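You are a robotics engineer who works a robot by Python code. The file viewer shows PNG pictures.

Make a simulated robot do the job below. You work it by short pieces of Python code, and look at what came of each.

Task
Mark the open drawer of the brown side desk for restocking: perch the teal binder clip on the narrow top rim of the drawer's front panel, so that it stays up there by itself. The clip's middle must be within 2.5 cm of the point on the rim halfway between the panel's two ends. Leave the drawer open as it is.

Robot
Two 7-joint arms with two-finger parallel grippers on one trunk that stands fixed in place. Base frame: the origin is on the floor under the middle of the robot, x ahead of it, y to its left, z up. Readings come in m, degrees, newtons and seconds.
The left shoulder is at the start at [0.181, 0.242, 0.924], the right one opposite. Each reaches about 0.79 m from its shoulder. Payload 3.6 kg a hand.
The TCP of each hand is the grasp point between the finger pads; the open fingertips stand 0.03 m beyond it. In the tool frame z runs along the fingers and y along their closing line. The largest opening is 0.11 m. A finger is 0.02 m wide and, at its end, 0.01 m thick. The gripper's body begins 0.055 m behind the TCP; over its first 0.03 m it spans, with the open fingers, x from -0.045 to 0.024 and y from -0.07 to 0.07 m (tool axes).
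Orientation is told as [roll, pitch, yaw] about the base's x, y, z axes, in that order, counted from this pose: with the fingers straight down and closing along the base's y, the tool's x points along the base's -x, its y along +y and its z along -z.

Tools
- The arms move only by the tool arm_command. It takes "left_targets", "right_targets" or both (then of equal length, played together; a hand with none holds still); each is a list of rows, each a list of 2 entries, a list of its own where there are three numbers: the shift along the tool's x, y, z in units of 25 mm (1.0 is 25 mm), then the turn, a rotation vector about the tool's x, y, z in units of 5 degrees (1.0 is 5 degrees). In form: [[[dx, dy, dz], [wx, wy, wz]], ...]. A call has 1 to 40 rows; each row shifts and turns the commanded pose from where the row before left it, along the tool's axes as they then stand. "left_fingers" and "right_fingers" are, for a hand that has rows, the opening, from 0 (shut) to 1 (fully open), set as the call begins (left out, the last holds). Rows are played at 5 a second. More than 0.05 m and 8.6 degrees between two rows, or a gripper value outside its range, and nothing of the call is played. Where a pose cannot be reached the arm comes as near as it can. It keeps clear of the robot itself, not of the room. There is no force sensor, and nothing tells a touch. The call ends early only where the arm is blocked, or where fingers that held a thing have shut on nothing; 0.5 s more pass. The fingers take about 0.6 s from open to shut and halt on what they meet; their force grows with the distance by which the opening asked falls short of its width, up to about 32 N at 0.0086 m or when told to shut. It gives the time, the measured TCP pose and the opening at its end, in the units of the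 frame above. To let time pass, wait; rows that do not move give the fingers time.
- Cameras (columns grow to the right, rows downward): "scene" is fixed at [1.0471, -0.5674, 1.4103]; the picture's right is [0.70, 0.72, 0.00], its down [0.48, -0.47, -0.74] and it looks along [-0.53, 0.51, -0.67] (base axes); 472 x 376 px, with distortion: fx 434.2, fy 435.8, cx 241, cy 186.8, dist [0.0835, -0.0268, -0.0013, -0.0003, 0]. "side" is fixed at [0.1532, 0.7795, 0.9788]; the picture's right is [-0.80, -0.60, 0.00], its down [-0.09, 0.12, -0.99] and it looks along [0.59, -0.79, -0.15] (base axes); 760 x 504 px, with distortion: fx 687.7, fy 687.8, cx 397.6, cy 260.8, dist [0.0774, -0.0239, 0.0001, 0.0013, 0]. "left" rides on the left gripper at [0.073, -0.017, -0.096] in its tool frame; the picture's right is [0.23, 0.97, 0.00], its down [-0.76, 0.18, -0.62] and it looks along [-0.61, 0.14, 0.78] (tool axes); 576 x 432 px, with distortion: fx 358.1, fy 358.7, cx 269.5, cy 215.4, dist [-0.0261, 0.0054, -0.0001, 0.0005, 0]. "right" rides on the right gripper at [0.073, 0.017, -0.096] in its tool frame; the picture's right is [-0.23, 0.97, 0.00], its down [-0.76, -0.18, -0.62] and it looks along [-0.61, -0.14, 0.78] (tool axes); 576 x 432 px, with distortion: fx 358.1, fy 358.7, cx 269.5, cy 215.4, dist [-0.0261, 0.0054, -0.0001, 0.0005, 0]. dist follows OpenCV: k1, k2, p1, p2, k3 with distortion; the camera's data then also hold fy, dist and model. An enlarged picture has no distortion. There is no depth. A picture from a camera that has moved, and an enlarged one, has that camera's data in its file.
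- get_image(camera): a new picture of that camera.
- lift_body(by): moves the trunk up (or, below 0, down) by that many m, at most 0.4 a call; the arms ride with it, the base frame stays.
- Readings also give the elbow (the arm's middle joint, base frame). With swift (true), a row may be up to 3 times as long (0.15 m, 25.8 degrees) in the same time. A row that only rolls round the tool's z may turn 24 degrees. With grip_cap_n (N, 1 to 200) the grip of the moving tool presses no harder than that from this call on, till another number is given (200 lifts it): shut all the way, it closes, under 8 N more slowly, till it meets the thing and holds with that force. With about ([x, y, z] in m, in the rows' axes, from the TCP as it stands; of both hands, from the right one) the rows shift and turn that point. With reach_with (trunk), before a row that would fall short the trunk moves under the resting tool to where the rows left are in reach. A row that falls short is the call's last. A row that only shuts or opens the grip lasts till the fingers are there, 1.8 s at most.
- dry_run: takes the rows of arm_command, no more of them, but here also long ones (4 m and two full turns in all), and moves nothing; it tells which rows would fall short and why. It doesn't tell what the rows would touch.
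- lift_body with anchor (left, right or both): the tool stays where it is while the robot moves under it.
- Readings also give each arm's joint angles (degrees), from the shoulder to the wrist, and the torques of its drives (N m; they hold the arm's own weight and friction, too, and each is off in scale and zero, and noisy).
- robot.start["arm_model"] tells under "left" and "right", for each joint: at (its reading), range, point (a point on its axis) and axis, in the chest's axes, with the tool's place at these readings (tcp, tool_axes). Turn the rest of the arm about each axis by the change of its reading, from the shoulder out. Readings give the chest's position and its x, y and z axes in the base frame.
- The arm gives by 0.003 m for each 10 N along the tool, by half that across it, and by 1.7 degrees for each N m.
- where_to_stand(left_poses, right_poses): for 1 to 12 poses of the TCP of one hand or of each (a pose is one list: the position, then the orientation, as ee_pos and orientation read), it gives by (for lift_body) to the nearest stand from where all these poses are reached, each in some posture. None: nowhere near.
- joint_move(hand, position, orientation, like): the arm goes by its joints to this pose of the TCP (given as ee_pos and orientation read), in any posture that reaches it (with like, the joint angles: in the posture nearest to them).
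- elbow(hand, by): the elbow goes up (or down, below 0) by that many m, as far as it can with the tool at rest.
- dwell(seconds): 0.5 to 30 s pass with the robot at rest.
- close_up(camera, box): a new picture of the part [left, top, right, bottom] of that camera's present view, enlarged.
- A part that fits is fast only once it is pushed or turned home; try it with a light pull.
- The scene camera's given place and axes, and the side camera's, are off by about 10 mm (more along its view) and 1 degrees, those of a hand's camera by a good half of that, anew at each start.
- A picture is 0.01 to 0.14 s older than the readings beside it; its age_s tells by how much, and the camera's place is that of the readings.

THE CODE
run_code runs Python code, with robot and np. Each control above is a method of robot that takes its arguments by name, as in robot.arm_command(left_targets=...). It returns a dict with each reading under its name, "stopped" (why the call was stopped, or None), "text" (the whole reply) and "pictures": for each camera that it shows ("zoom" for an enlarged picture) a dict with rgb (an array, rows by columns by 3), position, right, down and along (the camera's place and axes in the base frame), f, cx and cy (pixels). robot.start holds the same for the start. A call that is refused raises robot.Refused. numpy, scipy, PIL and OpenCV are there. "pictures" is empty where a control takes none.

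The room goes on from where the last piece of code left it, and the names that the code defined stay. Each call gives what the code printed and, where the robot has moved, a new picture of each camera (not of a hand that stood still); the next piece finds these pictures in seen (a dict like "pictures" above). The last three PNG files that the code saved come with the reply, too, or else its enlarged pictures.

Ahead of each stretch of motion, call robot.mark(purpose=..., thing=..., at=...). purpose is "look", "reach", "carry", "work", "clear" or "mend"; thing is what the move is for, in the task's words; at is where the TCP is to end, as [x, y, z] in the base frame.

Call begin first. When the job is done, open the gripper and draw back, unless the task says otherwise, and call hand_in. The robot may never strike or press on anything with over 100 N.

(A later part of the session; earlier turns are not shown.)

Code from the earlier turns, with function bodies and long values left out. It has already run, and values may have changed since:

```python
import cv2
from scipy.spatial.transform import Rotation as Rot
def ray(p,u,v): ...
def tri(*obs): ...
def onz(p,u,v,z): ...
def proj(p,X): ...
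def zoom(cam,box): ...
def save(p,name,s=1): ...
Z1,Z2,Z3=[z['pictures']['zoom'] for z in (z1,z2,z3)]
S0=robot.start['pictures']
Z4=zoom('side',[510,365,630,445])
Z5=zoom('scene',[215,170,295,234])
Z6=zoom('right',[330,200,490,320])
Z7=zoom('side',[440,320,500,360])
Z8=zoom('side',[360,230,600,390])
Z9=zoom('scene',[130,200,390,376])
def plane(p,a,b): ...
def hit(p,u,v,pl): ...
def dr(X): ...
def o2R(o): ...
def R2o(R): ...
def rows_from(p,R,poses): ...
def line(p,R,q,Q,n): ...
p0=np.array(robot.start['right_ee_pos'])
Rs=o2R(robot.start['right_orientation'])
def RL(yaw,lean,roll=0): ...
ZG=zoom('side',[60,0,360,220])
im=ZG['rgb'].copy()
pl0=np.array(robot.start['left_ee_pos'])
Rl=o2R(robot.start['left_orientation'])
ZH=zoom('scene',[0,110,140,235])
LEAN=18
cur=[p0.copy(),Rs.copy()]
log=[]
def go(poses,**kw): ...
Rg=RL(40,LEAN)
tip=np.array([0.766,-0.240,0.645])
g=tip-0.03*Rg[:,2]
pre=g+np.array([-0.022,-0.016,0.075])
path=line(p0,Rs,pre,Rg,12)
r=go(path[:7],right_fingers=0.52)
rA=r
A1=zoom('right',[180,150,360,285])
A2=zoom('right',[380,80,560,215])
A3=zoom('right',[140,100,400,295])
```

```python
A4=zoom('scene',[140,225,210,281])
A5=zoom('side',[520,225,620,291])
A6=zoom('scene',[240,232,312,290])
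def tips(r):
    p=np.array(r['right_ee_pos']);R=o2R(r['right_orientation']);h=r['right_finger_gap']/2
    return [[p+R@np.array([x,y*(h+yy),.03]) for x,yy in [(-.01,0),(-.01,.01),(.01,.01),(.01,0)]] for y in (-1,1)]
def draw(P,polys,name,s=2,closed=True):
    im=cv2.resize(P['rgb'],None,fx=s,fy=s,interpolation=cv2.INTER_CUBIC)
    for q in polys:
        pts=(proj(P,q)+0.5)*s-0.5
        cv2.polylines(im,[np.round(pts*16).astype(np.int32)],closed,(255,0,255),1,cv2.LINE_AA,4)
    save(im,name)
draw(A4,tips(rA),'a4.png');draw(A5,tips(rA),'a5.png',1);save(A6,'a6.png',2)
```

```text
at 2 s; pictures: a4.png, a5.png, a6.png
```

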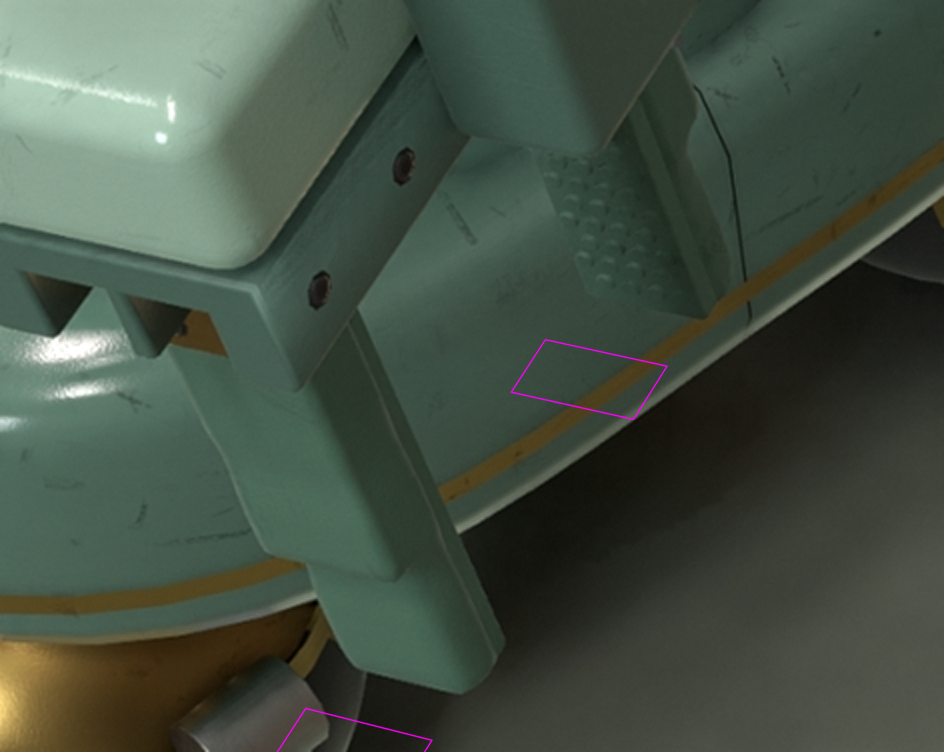

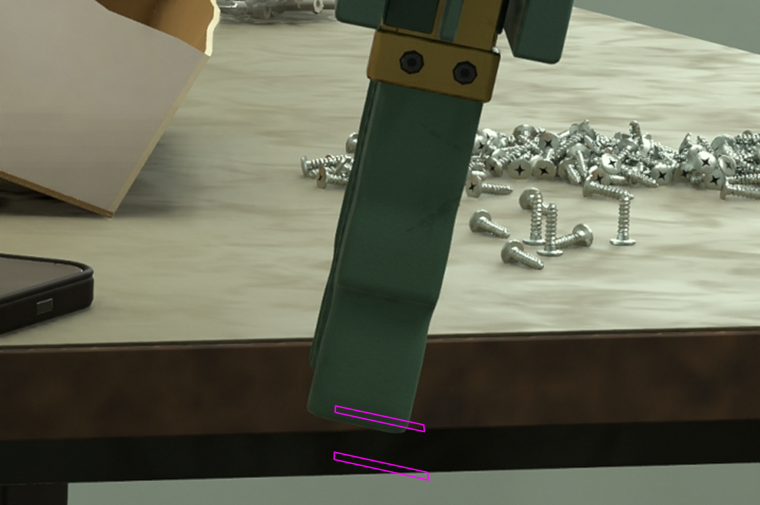

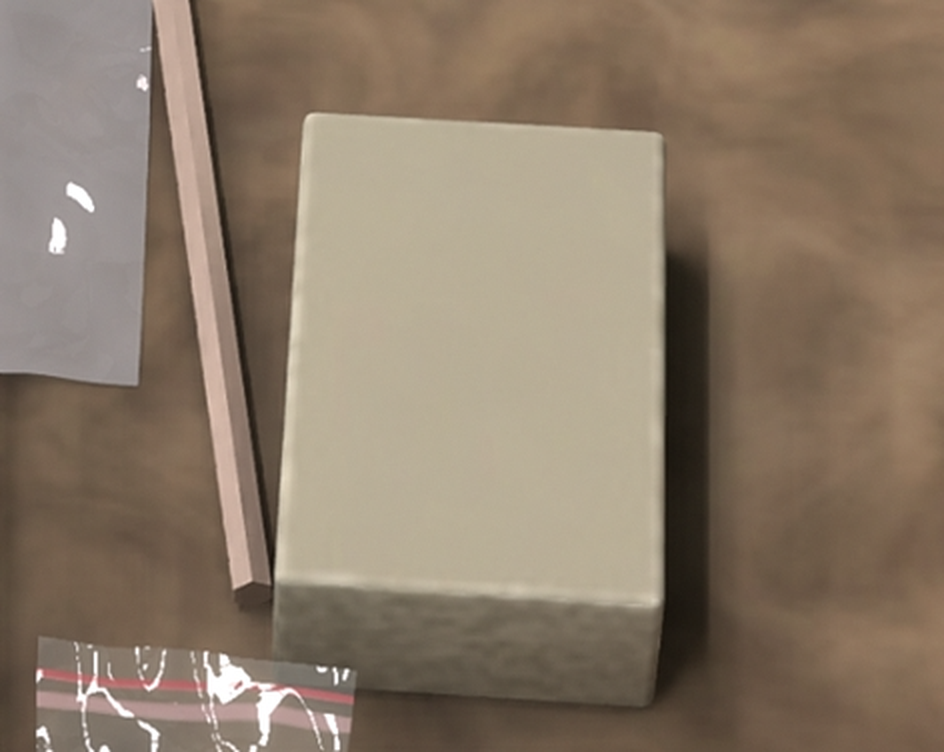

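```python
from scipy.optimize import least_squares
OBS=[]  # (cam,picture,reading,name,u,v,sigma_px)
def ob(cam,P,r,s,sig=1.0,**pts):
    for n,(u,v) in pts.items(): OBS.append((cam,P,r,n,(u+0.5)/s-0.5,(v+0.5)/s-0.5,sig))
r0=robot.start
ob('scene',Z1,r0,1,topL=(248,234),tipL=(185,241),hTL=(284,257),hTR=(282,286),hBL=(291,287),hBR=(290,316),wL=(203,264),wR=(199,299))
ob('side',Z7,r0,1,3,topL=(284,247),topR=(247,166),tipR=(432,246),tipL=(471,318),hTL=(165,158),hTR=(162,138),hBL=(135,318),hBR=(127,291),wL=(399,264),wR=(382,234))
ob('right',A1,rA,2,topL=(861,449),topR=(623,545),tipR=(533,387),tipL=(774,281),hTL=(824,579),hTR=(754,607),hBL=(814,482),hBR=(749,508),wL=(731,380),wR=(636,420),rimRi=(118,580))
ob('right',Z6,r0,1,1.5,tipL=(365,289),wL=(355,326))
ob('scene',A6,r0,2,1.5,b1=(306,113),b2=(664,133),b3=(277,579),b4=(662,603))
ob('side',Z2,r0,1,2,b1=(479,373),b2=(224,379),b3=(397,256),b4=(162,261),rimRi=(436,36),rimRo=(466,31))
ob('right',A2,rA,2,2,b1=(992,281),b2=(1002,609))
ob('scene',Z5,r0,1,1.5,rimLo=(93,93),rimLi=(121,93))
ob('side',Z4,r0,1,2,rimLo=(535,166),rimLi=(479,168))
# finger corners: F + x sign + y sign
ob('right',A3,rA,2,3,Fpm=(222,281),Fmm=(296,455),Fpp=(895,135))
ob('scene',A4,rA,2,3,Fpp=(590,294),Fmp=(706,319),Fmm=(506,648))
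ob('scene',ZH,r0,1.5,2,Fmp=(493,374),Fmm=(249,510))
ob('side',A5,rA,1,4,Gmp=(306,416),Gpp=(406,436))
ob('side',ZG,r0,1,4,Lmm=(466,459),Lpm=(508,461))
ob('right',S0['right'],r0,1,1.5,Fpm=(126,177),Fmm=(148,212),Fpp=(418,113))
def toolpt(n,r):
    hand='left' if n[0]=='L' else 'right'
    p=np.array(r[hand+'_ee_pos']);R=o2R(r[hand+'_orientation']);h=r[hand+'_finger_gap']/2+(0.01 if n[0]=='G' else 0)
    sg={'p':1,'m':-1}
    return p+R@np.array([sg[n[1]]*.01,sg[n[2]]*h,.03])
def istool(n): return len(n)==3 and n[0] in 'FGL' and n[1] in 'pm'
def corr(P,c):
    M=np.stack([P['right'],P['down'],P['along']],1);U,_,V=np.linalg.svd(M);M=U@V
    Q=dict(P);Q['position']=P['position']+M@c[:3];M=M@Rot.from_rotvec(c[3:]).as_matrix()
    Q['right'],Q['down'],Q['along']=M.T;return Q
CI={'scene':0,'side':6,'right':12}
SAMEZ=[('b1','b2'),('b1','b3'),('b1','b4'),('rimLo','rimRo'),('rimLi','rimRi'),('rimLo','rimLi'),('topL','topR'),('tipL','tipR')]
EXTRA=[]
def BA(verbose=True):
    global CAM,W,COV
    names=sorted({o[3] for o in OBS if not istool(o[3])})
    x0=[np.zeros(18)]
    for n in names:
        oo=[(o[1],o[4],o[5]) for o in OBS if o[3]==n]
        x0.append(tri(*oo)[0] if len(oo)>1 else onz(*oo[0],0.686))
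    x0=np.concatenate(x0)
    def f(x):
        Wd={n:x[18+3*i:21+3*i] for i,n in enumerate(names)};res=[]
        for cam,P,r,n,u,v,sig in OBS:
            X=toolpt(n,r) if istool(n) else Wd[n]
            res+=list((proj(corr(P,x[CI[cam]:CI[cam]+6]),X)[0]-[u,v])/sig)
        for cam,k in CI.items():
            s=0.6 if cam=='right' else 1
            res+=list(x[k:k+3]/(np.array([.008,.008,.014])*s))+list(x[k+3:k+6]/(np.radians(.8)*s))
        for a,b in SAMEZ: res.append((Wd[a][2]-Wd[b][2])/0.0004)
        for e in EXTRA: res+=list(e(Wd,{c:x[k:k+6] for c,k in CI.items()}))
        return np.array(res)
    s=least_squares(f,x0,loss='soft_l1',f_scale=1.5,x_scale=0.01)
    CAM={c:s.x[k:k+6] for c,k in CI.items()};W={n:s.x[18+3*i:21+3*i] for i,n in enumerate(names)}
    sd=np.sqrt(np.diag(np.linalg.pinv(s.jac.T@s.jac)))
    if verbose:
        for c in CAM: print(c,CAM[c][:3],np.degrees(CAM[c][3:]))
        for i,n in enumerate(names): print(n,W[n],dr(W[n]),sd[18+3*i:21+3*i]*1000)
        rr=s.fun[:2*len(OBS)].reshape(-1,2)
        print('rms',np.sqrt((rr**2).mean()))
        for o,e in zip(OBS,rr):
            if np.abs(e).max()>1.8: print('  big',o[0],o[3],o[2]['clock'],e)
BA()
```

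```text
scene [-0.0003  0.     -0.0081] [-0.8486 -0.5375  0.4081]
side [-0.0016  0.0015  0.0044] [-0.4295  0.3842 -0.0881]
right [-0.0004 -0.0001  0.0082] [ 0.3094 -0.2304  0.0842]
b1 [ 0.6269 -0.1049  0.6605] [0.1746 0.0639 0.6605] [0.5618 0.7708 0.6196]
b2 [ 0.6726 -0.0646  0.6604] [0.178  0.1247 0.6604] [0.6259 0.8471 0.6503]
b3 [ 0.6903 -0.1775  0.6607] [0.2708 0.058  0.6607] [0.6882 0.7539 0.6643]
b4 [ 0.7362 -0.1372  0.6607] [0.2744 0.119  0.6607] [0.7444 0.8407 0.6732]
hBL [ 0.7852 -0.2314  0.6325] [0.3757 0.0878 0.6325] [0.8368 0.5962 0.7755]
hBR [ 0.7929 -0.2407  0.6325] [0.3878 0.0868 0.6325] [0.8833 0.6213 0.7805]
hTL [ 0.782  -0.2338  0.6554] [0.3752 0.0838 0.6554] [0.8046 0.5731 0.7123]
hTR [ 0.7895 -0.2433  0.6553] [0.3873 0.0825 0.6553] [0.8573 0.5826 0.7356]
rimLi [ 0.4633 -0.0358  0.6744] [ 0.0106 -0.0041  0.6744] [1.0155 1.3939 0.7495]
rimLo [ 0.4549 -0.0441  0.6744] [ 0.0106 -0.0159  0.6744] [1.0197 1.3974 0.7781]
rimRi [ 0.7682 -0.3389  0.6744] [0.4404 0.0002 0.6744] [1.2854 0.5383 0.7662]
rimRo [ 0.7707 -0.3605  0.6744] [ 0.4576 -0.0131  0.6744] [2.644  4.2907 0.8749]
tipL [ 0.7408 -0.2491  0.6351] [0.3572 0.0437 0.6351] [0.7819 0.5758 0.7841]
tipR [ 0.7657 -0.2805  0.635 ] [0.3971 0.0394 0.635 ] [0.8909 0.5497 0.7666]
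topL [ 0.7615 -0.2324  0.6467] [0.3598 0.0702 0.6467] [0.76   0.5531 0.7079]
topR [ 0.7869 -0.2636  0.6469] [0.3999 0.0664 0.6469] [0.9232 0.5739 0.7366]
wL [ 0.7553 -0.253   0.6403] [0.3702 0.0513 0.6403] [0.7757 0.5551 0.7328]
wR [ 0.7652 -0.2653  0.6404] [0.3859 0.0498 0.6404] [0.8044 0.529  0.7348]
rms 0.7831219397408059
  big side hTR 0.0 [-1.9418 -0.453 ]
  big right tipL 1.9 [0.9592 2.3969]
  big side rimRi 0.0 [1.2057 4.6432]
  big right Fpm 0.0 [-0.2507 -2.4858]
at 2 s; pictures: none, as the robot has not moved
```

```python
def C(cam,P): return corr(P,CAM[cam])
pl=plane(C('scene',Z9),(0,307),(410,310))
for uv in [(85,138),(400,130),(755,122)]: X=hit(C('side',Z8),*uv,pl);print('table edge',X,dr(X))
tm=(W['tipL']+W['tipR'])/2;bm=(W['topL']+W['topR'])/2
Rg=RL(39,LEAN); tip=tm+(bm-tm)*0.70; tip[2]=0.6365; g=tip-0.03*Rg[:,2]
pre=g+np.array([-0.009,-0.006,0.05])
print(g,dr(g),pre)
path=line(cur[0],cur[1],pre,Rg,7)
path=[(q+np.array([0,0,0.016*np.sin(np.pi*(i+1)/7)]),Q) for i,(q,Q) in enumerate(path)]
for q,Q in path: print(dr(q+0.03*Q[:,2]))
t=robot.dry_run(right_targets=rows_from(cur[0],cur[1],path+line(pre,Rg,g,Rg,3)))['text'];print(t)
if 'every row' in t:
    robot.mark(purpose='reach',thing='teal binder clip',at=g.tolist())
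    rB=go(path)
    B1=zoom('right',[160,60,400,240]);save(B1,'b1.png',2)
    B2=zoom('side',[420,260,555,350]);save(B2,'b2.png')
    B3=zoom('scene',[190,250,320,354]);save(B3,'b3.png',2)
```

```text
table edge [ 0.9157 -0.2131  0.7496] [0.4544 0.1935 0.7496]
table edge [ 0.7822 -0.3477  0.7496] [0.4565 0.004  0.7496]
table edge [ 0.6243 -0.5066  0.7492] [ 0.4588 -0.22    0.7492]
[ 0.7607 -0.2589  0.665 ] [0.3781 0.051  0.665 ] [ 0.7517 -0.2649  0.715 ]
[ 0.319  -0.0735  0.7603]
[ 0.3287 -0.0529  0.7547]
[ 0.3384 -0.0324  0.7466]
[ 0.3481 -0.0119  0.7355]
[0.3578 0.0086 0.7212]
[0.3674 0.0291 0.7046]
[0.377  0.0497 0.6865]
every row is in reach
stopped None | cmd [ 0.7517 -0.2649  0.715 ] [  0. -18.  39.] | got [0.7517, -0.2648, 0.7145] [0.0, -17.8, 39.1] 0.057
[-48.5, 144.8, 56.5, 68.9, 132.8, -63.9, 3.0] [16.19, 0.71, 5.47, -2.19, 0.15, 0.15, 0.05] [0.4478, -0.4011, 0.9778] [0.164, 0.0, 0.9314] [0.5976, 0.4339, 0.9623]
at 4 s; pictures: scene, right, side, b1.png, b2.png, b3.png
```

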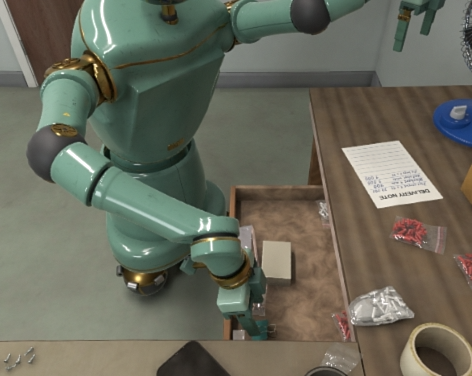

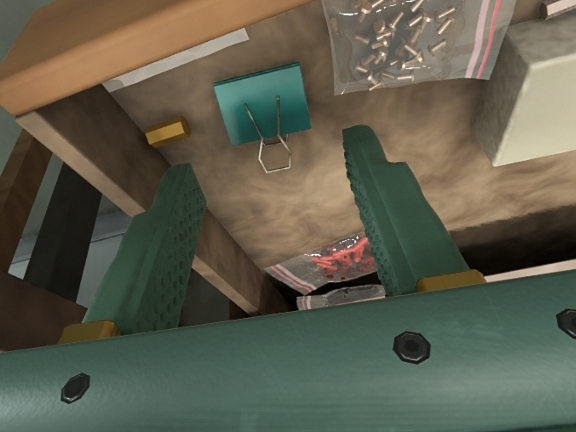

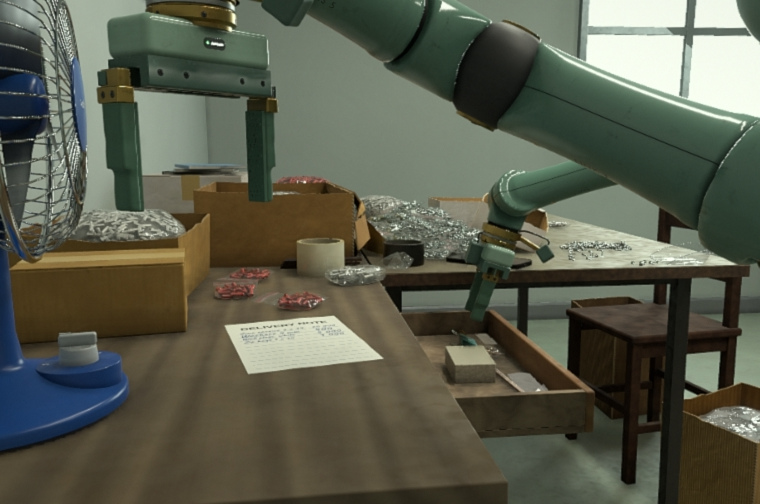

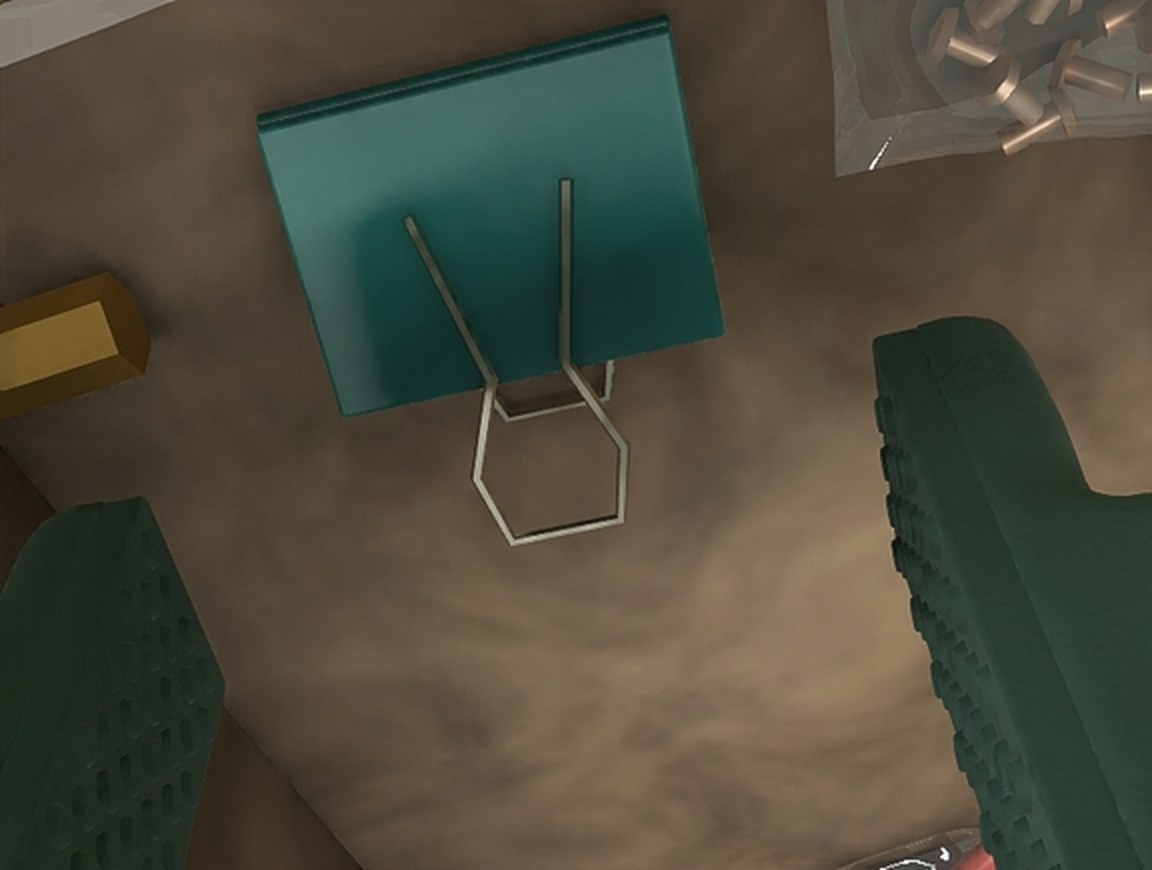

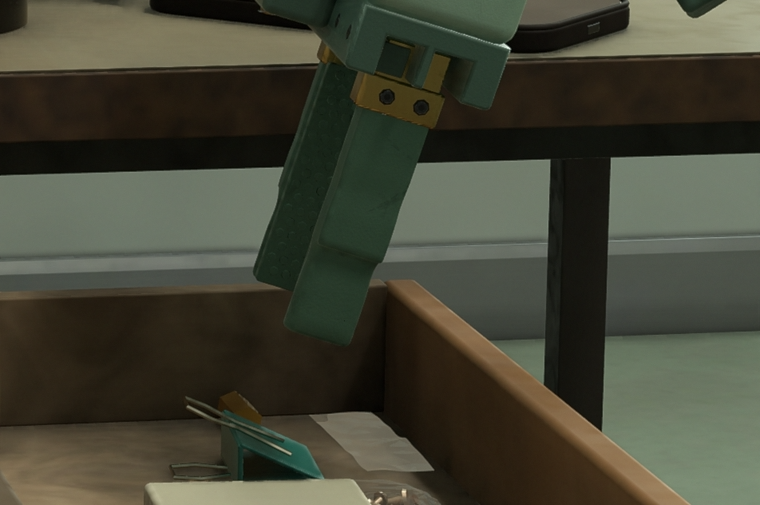

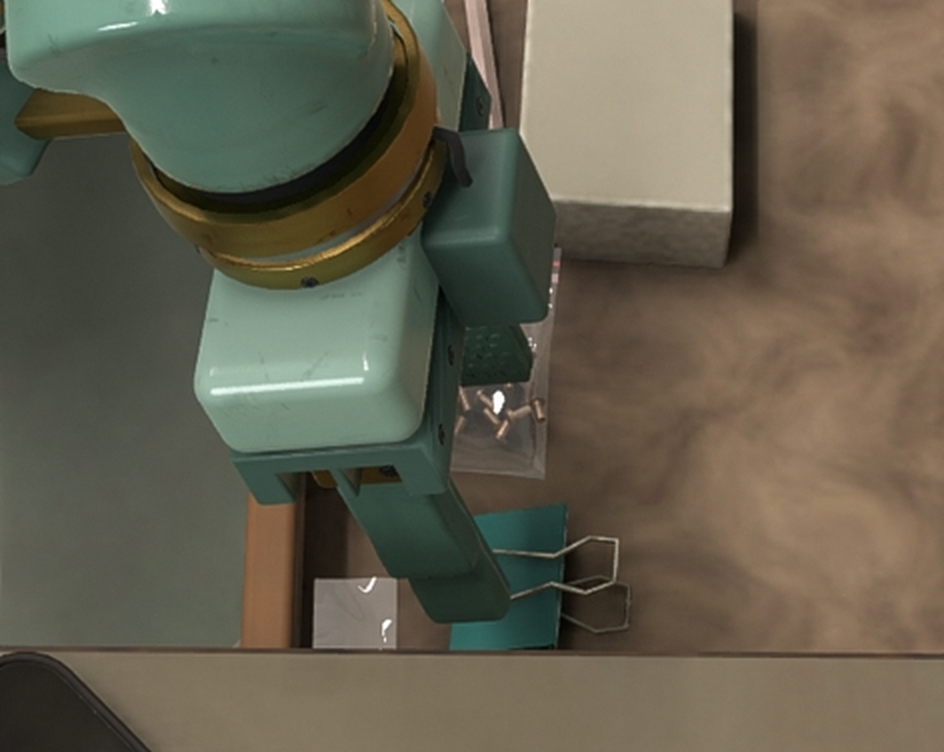

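```python
B4=zoom('right',[0,20,200,170]);save(B4,'b4.png',2)
ob('right',B1,rB,2,1.2,topL=(724,334),topR=(343,417),tipR=(258,133),tipL=(670,31),hTL=(622,520),hTR=(513,542),hBL=(609,399),hBR=(508,419),wL=(566,180),wR=(408,218))
ob('side',B2,rB,1,2,Fmm=(254,278),Gmp=(283,329),Gpp=(349,347))
ob('scene',B3,rB,2,2,Fmp=(529,381))
OBS[:]=[o for o in OBS if not(o[0]=='right' and o[3]=='rimRi')]
BA()
```

```text
scene [ 0.0036 -0.0025 -0.0109] [-1.0249 -0.7429  0.5252]
side [-0.0006  0.0023  0.0026] [-0.384   0.2947 -0.0833]
right [ 0.0004 -0.0002  0.0082] [ 0.2117 -0.5026  0.0626]
b1 [ 0.6277 -0.1054  0.6601] [0.1755 0.0641 0.6601] [0.4676 0.6358 0.4518]
b2 [ 0.6736 -0.0651  0.6599] [0.179  0.125  0.6599] [0.4921 0.6504 0.4932]
b3 [ 0.6912 -0.1781  0.6603] [0.2718 0.0583 0.6603] [0.52   0.6302 0.4952]
b4 [ 0.7373 -0.1377  0.6603] [0.2755 0.1195 0.6603] [0.5369 0.6529 0.4922]
hBL [ 0.7865 -0.232   0.6322] [0.3771 0.0883 0.6322] [0.4163 0.3511 0.4677]
hBR [ 0.7942 -0.2413  0.6321] [0.3892 0.0872 0.6321] [0.4438 0.3497 0.4691]
hTL [ 0.7832 -0.2344  0.655 ] [0.3765 0.0842 0.655 ] [0.4081 0.3386 0.4231]
hTR [ 0.7908 -0.2439  0.6549] [0.3886 0.083  0.6549] [0.4502 0.3424 0.439 ]
rimLi [ 0.4635 -0.0364  0.6738] [ 0.0112 -0.0044  0.6738] [0.9656 1.3544 0.8476]
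rimLo [ 0.4551 -0.0447  0.6738] [ 0.0111 -0.0162  0.6738] [0.9697 1.3604 0.8514]
rimRi [ 0.7769 -0.3513  0.6738] [ 0.4553 -0.0023  0.6738] [2.5296 4.5143 0.9372]
rimRo [ 0.7729 -0.3628  0.6738] [ 0.4607 -0.0132  0.6738] [2.5201 4.577  0.9406]
tipL [ 0.7416 -0.2499  0.6345] [0.3584 0.0438 0.6345] [0.3952 0.3337 0.4925]
tipR [ 0.767  -0.2812  0.6345] [0.3985 0.0398 0.6345] [0.451  0.3115 0.474 ]
topL [ 0.7626 -0.2329  0.6463] [0.3611 0.0706 0.6463] [0.3776 0.3396 0.4161]
topR [ 0.7882 -0.2644  0.6464] [0.4014 0.0667 0.6464] [0.4748 0.3269 0.4468]
wL [ 0.7565 -0.2537  0.6399] [0.3715 0.0517 0.6399] [0.3788 0.3135 0.4373]
wR [ 0.7665 -0.2659  0.6401] [0.3872 0.0502 0.6401] [0.3981 0.3078 0.4503]
rms 0.6670853640831581
  big side tipL 0.0 [1.6171 2.2584]
  big side hTR 0.0 [-1.8267 -0.3078]
  big right wL 0.0 [2.2372 0.8339]
  big scene Fmm 1.9 [ 0.6555 -1.8025]
  big right Fpm 0.0 [-0.2161 -2.5925]
  big right Fpp 0.0 [-0.4175 -1.9204]
at 4 s; pictures: b4.png
```

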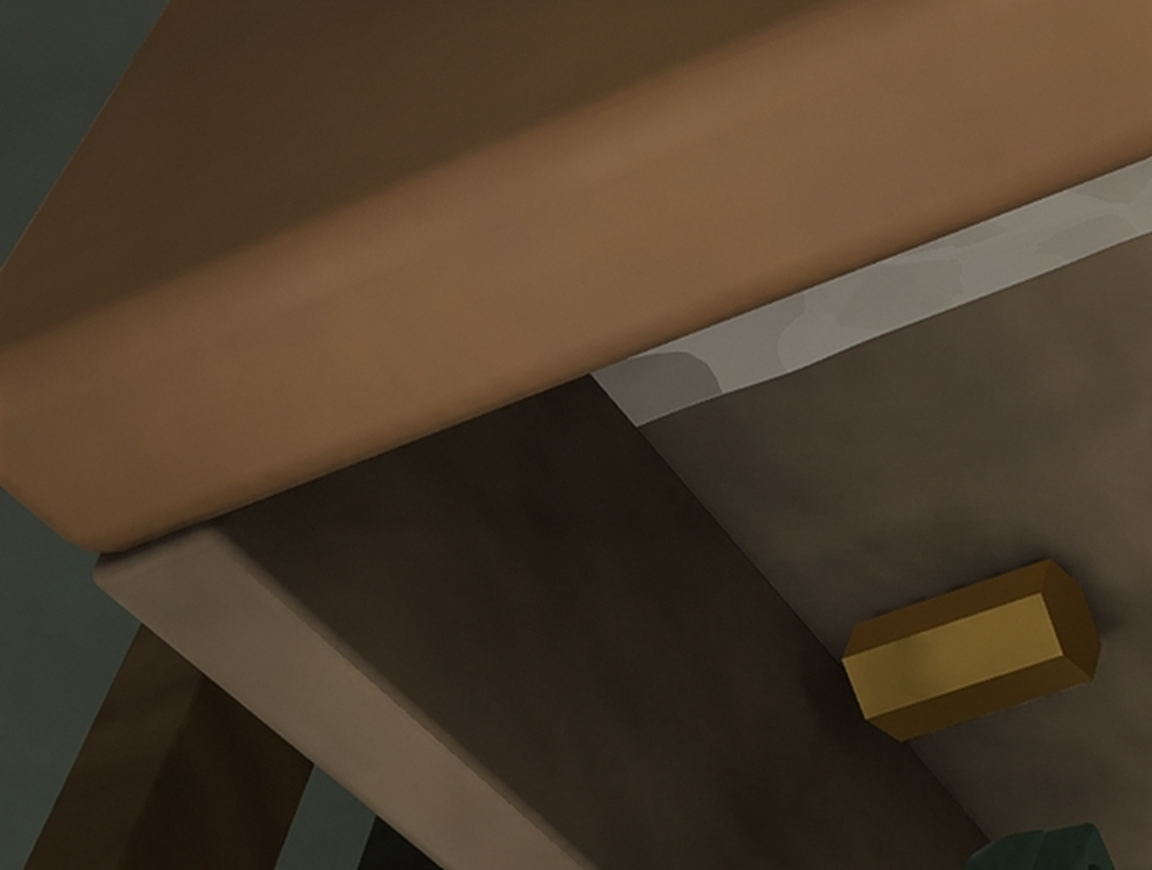

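```python
ob('right',B4,rB,2,3,rimRi=(88,561))
ob('right',B4,rB,2,1.5,sp1=(1041,593),sp2=(1062,655))
ob('right',A1,rA,2,1.2,sp1=(452,503),sp2=(469,532),bag=(919,329))
ob('right',B1,rB,2,1.5,bag=(836,177))
ob('scene',Z1,r0,1,1.2,bag=(237,215))
BA(False)
for n in ('rimRi','rimRo','rimLi','rimLo','sp1','sp2','bag','tipL','tipR','topL','topR','hBL'): print(n,W[n],dr(W[n]))
tm=(W['tipL']+W['tipR'])/2;bm=(W['topL']+W['topR'])/2
ey=(W['tipL']-W['tipR']+W['topL']-W['topR']);ey[2]=0;print('width',np.linalg.norm(ey)/2);ey/=np.linalg.norm(ey);ex=np.array([ey[1],-ey[0],0])
yawc=np.degrees(np.arctan2(-ey[0],ey[1]));print('yaw',yawc)
def cl(X): return np.array([(X-tm)@ex,(X-tm)@ey,X[2]])
for n in ('sp1','sp2','bag','topL','topR','hBL','hTL','wL'): print(n,cl(W[n]))
print('bag other',cl(onz(C('scene',Z1),125,212,W['bag'][2])))
print('floor',dr(onz(C('right',B4),318,213,0.6315)),dr(onz(C('side',Z7),440,176,0.6315)),dr(tri((C('right',B4),318,213),(C('side',Z7),440,176))[0]))
```

```text
rimRi [ 0.7771 -0.3492  0.6745] [ 0.454  -0.0007  0.6745]
rimRo [ 0.7719 -0.3604  0.6743] [ 0.4583 -0.0123  0.6743]
rimLi [ 0.4634 -0.0365  0.6744] [ 0.0111 -0.0045  0.6744]
rimLo [ 0.4549 -0.0448  0.6743] [ 0.0111 -0.0164  0.6743]
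sp1 [ 0.7874 -0.2908  0.6407] [0.4197 0.0477 0.6407]
sp2 [ 0.7917 -0.2877  0.6427] [0.4204 0.0529 0.6427]
bag [ 0.7489 -0.2258  0.634 ] [0.3463 0.0659 0.634 ]
tipL [ 0.7416 -0.2499  0.6344] [0.3583 0.0438 0.6344]
tipR [ 0.7669 -0.2812  0.6344] [0.3984 0.0398 0.6344]
topL [ 0.7626 -0.2329  0.6462] [0.361  0.0706 0.6462]
topR [ 0.7882 -0.2644  0.6463] [0.4013 0.0668 0.6463]
hBL [ 0.7864 -0.2319  0.6321] [0.3771 0.0883 0.6321]
width 0.04041002224467249
yaw 39.04260495000501
sp1 [ 0.0099 -0.0405  0.6407]
sp2 [ 0.0152 -0.0408  0.6427]
bag [0.0209 0.0343 0.634 ]
topL [0.027  0.0201 0.6462]
topR [ 0.0271 -0.0204  0.6463]
hBL [0.0462 0.0058 0.6321]
hTL [0.0421 0.006  0.6548]
wL [0.0092 0.0078 0.6398]
bag other [-0.0263  0.0313  0.634 ]
floor [0.446  0.0268 0.6315] [0.4461 0.0266 0.6315] [0.4459 0.0267 0.6316]
at 4 s; pictures: none, as the robot has not moved
```

```python
Rg=RL(yawc,LEAN); tip=tm+ex*0.020-ey*0.0004; tip[2]=0.6365; g=tip-0.03*Rg[:,2]
path=[(cur[0]+(g-cur[0])*t,Rg) for t in (0.3,0.62,0.87,1.0)]
t=robot.dry_run(right_targets=rows_from(cur[0],cur[1],path))['text'];print(t)
if 'every row' in t:
    robot.mark(purpose='reach',thing='teal binder clip',at=g.tolist())
    rC=go(path,right_fingers=0.44)
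    C1=zoom('right',[140,90,420,300]);save(C1,'c1.png',2)
    C2=zoom('side',[435,310,510,360]);save(C2,'c2.png')
```

```text
every row is in reach
stopped None | cmd [ 0.7628 -0.2591  0.665 ] [  0.     -18.      39.0426] | got [0.7625, -0.2577, 0.6665] [0.2, -18.2, 39.0] 0.0487
[-59.4, 146.5, 65.5, 62.4, 125.9, -63.5, 1.9] [17.55, -0.03, 5.47, -1.51, 0.22, 0.04, 0.05] [0.4532, -0.3888, 0.9344] [0.1619, 0.0001, 0.9348] [0.5976, 0.4341, 0.9619]
at 6 s; pictures: scene, right, side, c1.png, c2.png
```

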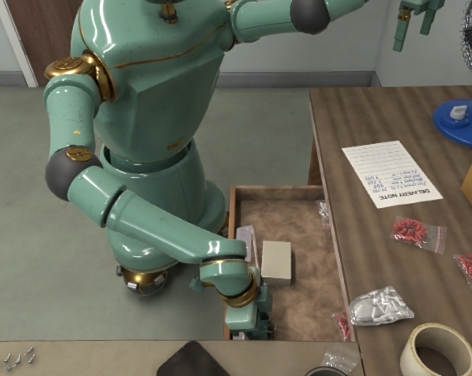

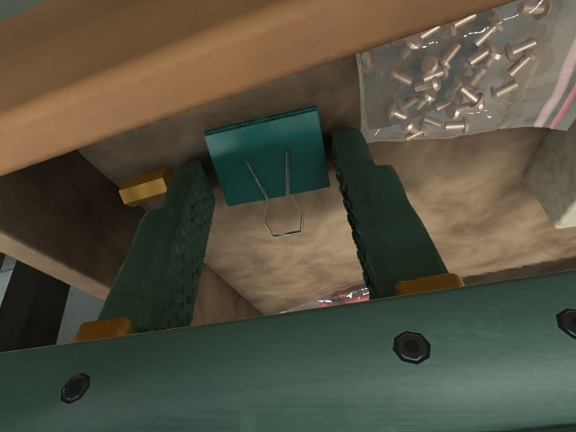

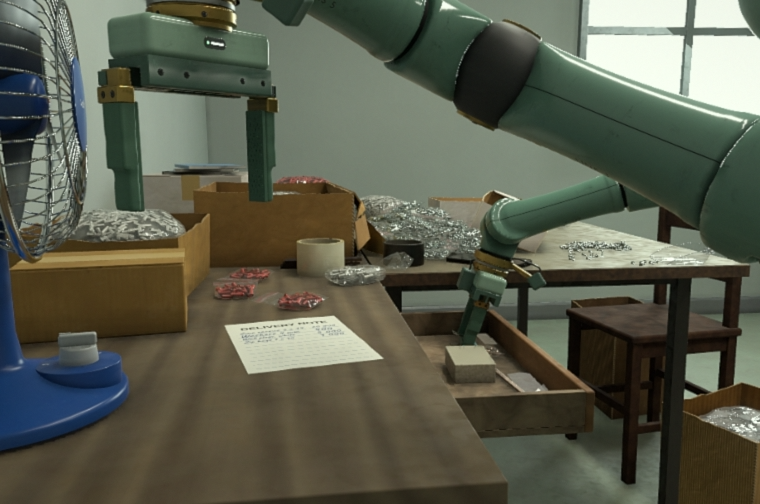

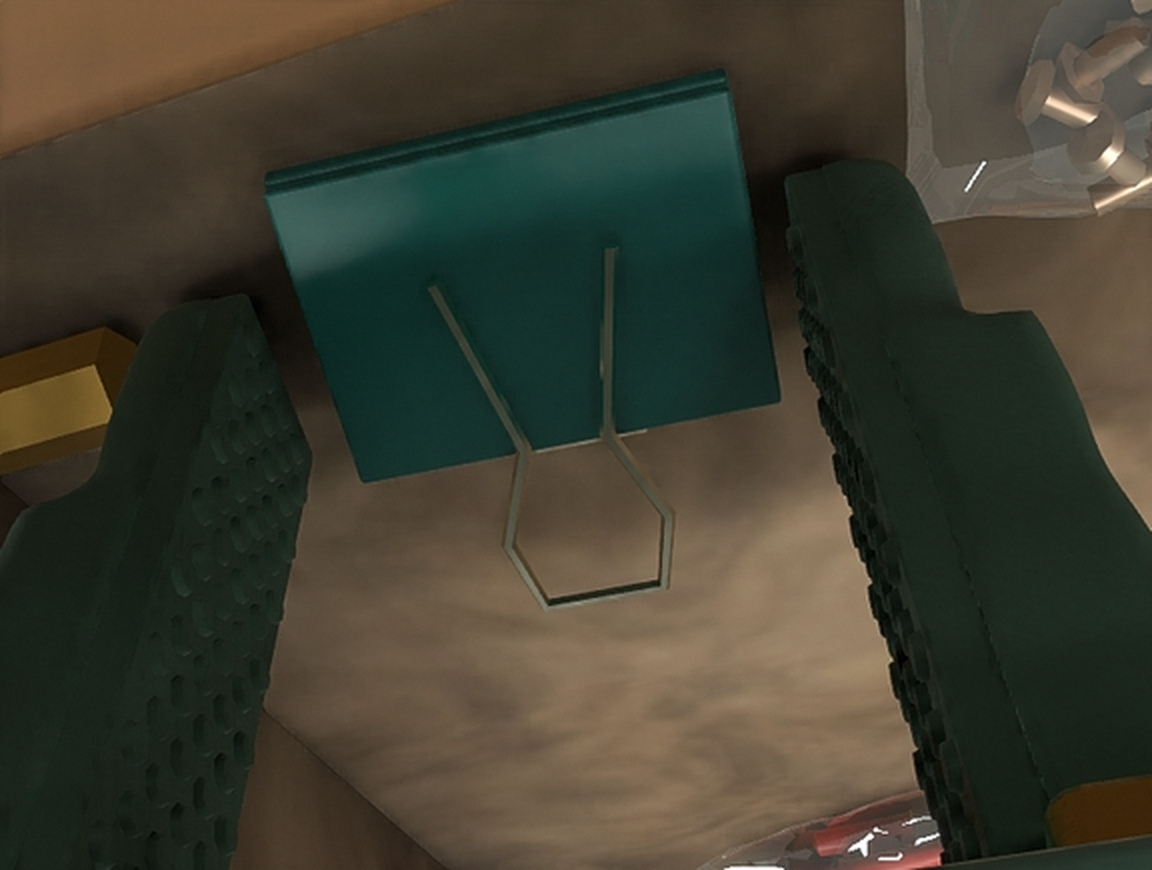

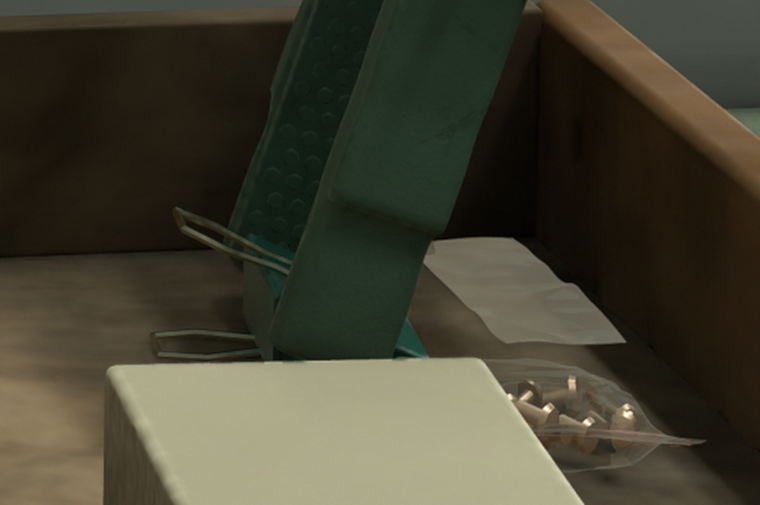

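```python
ob('right',C1,rC,2,1.5,topL=(780,402),topR=(361,484),tipR=(265,199),tipL=(731,91),hTL=(666,585),hTR=(547,606),wL=(612,249),wR=(432,288),sp1=(94,365),bag=(908,226))
ob('side',C2,rC,1,3,Fmm=(222,244))
BA(False)
for c in CAM: print(c,CAM[c][:3],np.degrees(CAM[c][3:]))
for n in ('rimRi','rimRo','rimLi','rimLo','tipL','tipR','topL','topR','hBL'): print(n,W[n],dr(W[n]))
robot.mark(purpose='reach',thing='teal binder clip',at=g.tolist())
rD=go([(cur[0],cur[1])],right_fingers=0.0,grip_cap_n=14)
D1=zoom('right',[140,90,420,300]);save(D1,'d1.png',2)
D2=zoom('side',[435,310,510,360]);save(D2,'d2.png')
```

```text
scene [-0.0015 -0.0022 -0.0084] [-1.0092 -0.4245  0.4604]
side [-0.0036 -0.0003  0.0094] [-0.5266  0.4718 -0.1442]
right [-0.0011 -0.0016  0.0107] [ 0.0009 -0.0946  0.5792]
rimRi [ 0.7748 -0.347   0.6753] [ 0.4508 -0.0008  0.6753]
rimRo [ 0.7698 -0.3576  0.6751] [ 0.4549 -0.0118  0.6751]
rimLi [ 0.4654 -0.0366  0.6752] [ 0.0126 -0.0031  0.6752]
rimLo [ 0.457  -0.0449  0.6751] [ 0.0126 -0.0149  0.6751]
tipL [ 0.7415 -0.2494  0.6356] [0.3579 0.044  0.6356]
tipR [ 0.7661 -0.2802  0.6354] [0.3972 0.0399 0.6354]
topL [ 0.7622 -0.2327  0.6469] [0.3606 0.0705 0.6469]
topR [ 0.7871 -0.2638  0.647 ] [0.4002 0.0664 0.647 ]
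hBL [ 0.786  -0.2318  0.6328] [0.3766 0.0881 0.6328]
stopped None | cmd [ 0.7628 -0.2591  0.665 ] [  0.     -18.      39.0426] | got [0.763, -0.258, 0.6666] [0.3, -18.1, 39.0] 0.0408
[-59.4, 146.7, 65.6, 62.1, 126.2, -63.7, 1.7] [17.14, -0.72, 5.67, -1.69, 0.21, 0.16, 0.02] [0.4557, -0.3921, 0.9323] [0.1619, 0.0, 0.9348] [0.5976, 0.4341, 0.9619]
at 7 s; pictures: scene, right, side, d1.png, d2.png
```

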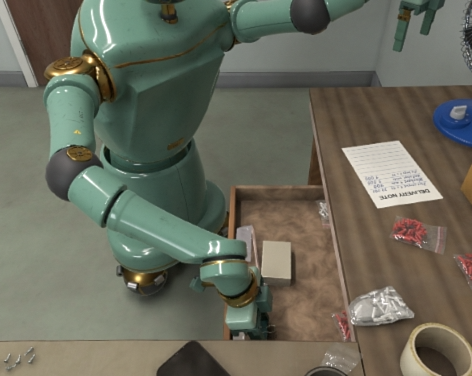

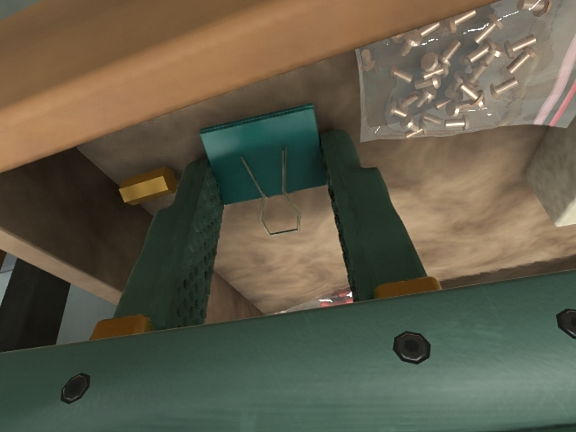

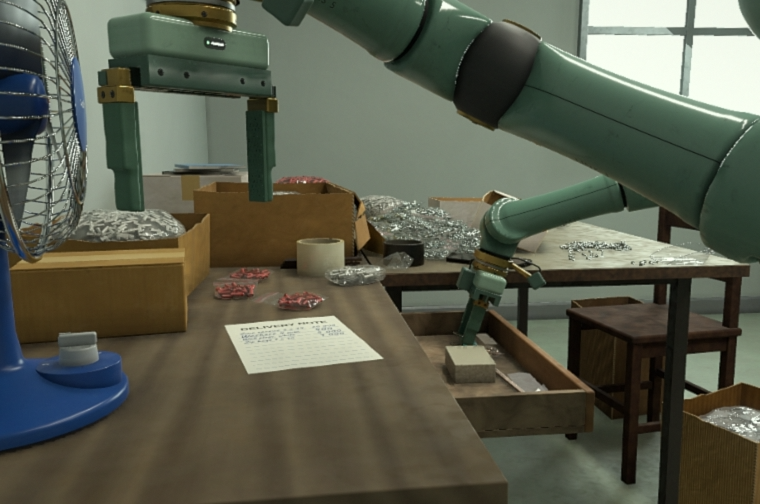

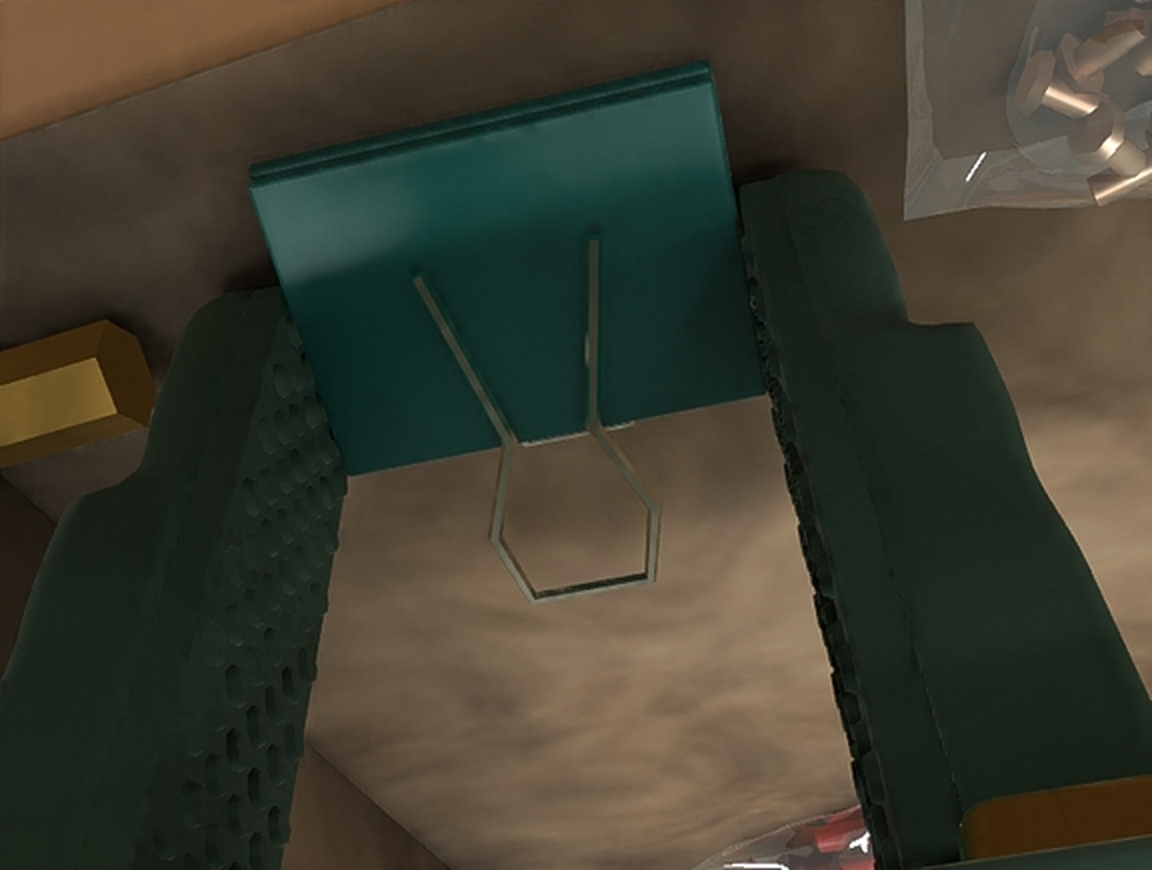

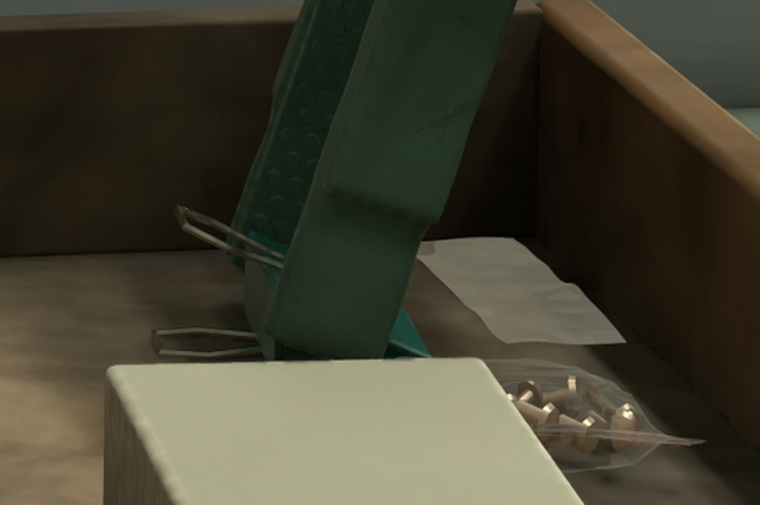

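```python
mid=np.array([0.6156,-0.1968,0.6745])
Rp=RL(-45,LEAN)
place=mid-0.03*Rp[:,2]*[1,1,0]; place[2]=0.7094
hov=place+[0,0,0.014]
a=cur[0].copy()
P1=a+[-0.004,0.002,0.085];P2=hov+[0.03,-0.012,0.03]
N=15;path=[]
wy=np.array([0,0,2,5,8,8.4,8.4,8.4,8.4,8.4,8.4,8,6,3.6,1.0]);wy=np.cumsum(wy)/wy.sum()
for i in range(N):
    t=(i+1)/N
    q=(1-t)**3*a+3*(1-t)**2*t*P1+3*(1-t)*t*t*P2+t**3*hov
    Q=RL(yawc+(-45-yawc)*wy[i],LEAN);path.append((q,Q));print(dr(q+0.03*Q[:,2])-[0,0,0.0065],round(R2o(Q)[2],1))
t=robot.dry_run(right_targets=rows_from(cur[0],cur[1],path+[(place,Rp)]))['text'];print(t)
if 'every row' in t:
    robot.mark(purpose='carry',thing='teal binder clip',at=place.tolist())
    rE=go(path)
    E0=robot.get_image(camera='right')['pictures']['right']
    E1=zoom('right',[140,90,420,300]);save(E1,'e1.png',2)
    E2=zoom('side',[475,295,595,375]);save(E2,'e2.png')
    E3=zoom('scene',[185,215,275,287]);save(E3,'e3.png',2)
```

```text
[0.3784 0.0608 0.6459] 39.0
[0.3732 0.0588 0.6598] 39.0
[0.3659 0.0559 0.6716] 37.0
[0.3571 0.0521 0.6815] 32.0
[0.3471 0.0475 0.6896] 24.0
[0.3358 0.0421 0.6959] 15.6
[0.3234 0.0362 0.7006] 7.2
[0.3105 0.0299 0.7037] -1.2
[0.2972 0.0234 0.7053] -9.6
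[0.284  0.0168 0.7055] -18.0
[0.2712 0.0103 0.7043] -26.4
[0.2592 0.0042 0.702 ] -34.4
[ 0.2484 -0.0011  0.6985] -40.4
[ 0.2392 -0.0055  0.6939] -44.0
[ 0.2321 -0.0087  0.6884] -45.0
every row is in reach
stopped None | cmd [ 0.609  -0.1902  0.7234] [ -0. -18. -45.] | got [0.6095, -0.1872, 0.7223] [-0.1, -18.1, -44.8] 0.0408
[-44.8, 146.7, 63.1, 108.5, 111.1, -93.4, 147.3] [14.13, 0.44, 6.09, -1.11, -0.18, -0.29, 0.03] [0.4438, -0.3935, 1.0006] [0.1619, 0.0001, 0.9349] [0.5976, 0.4341, 0.9619]
at 11 s; pictures: scene, right, side, e1.png, e2.png, e3.png
```

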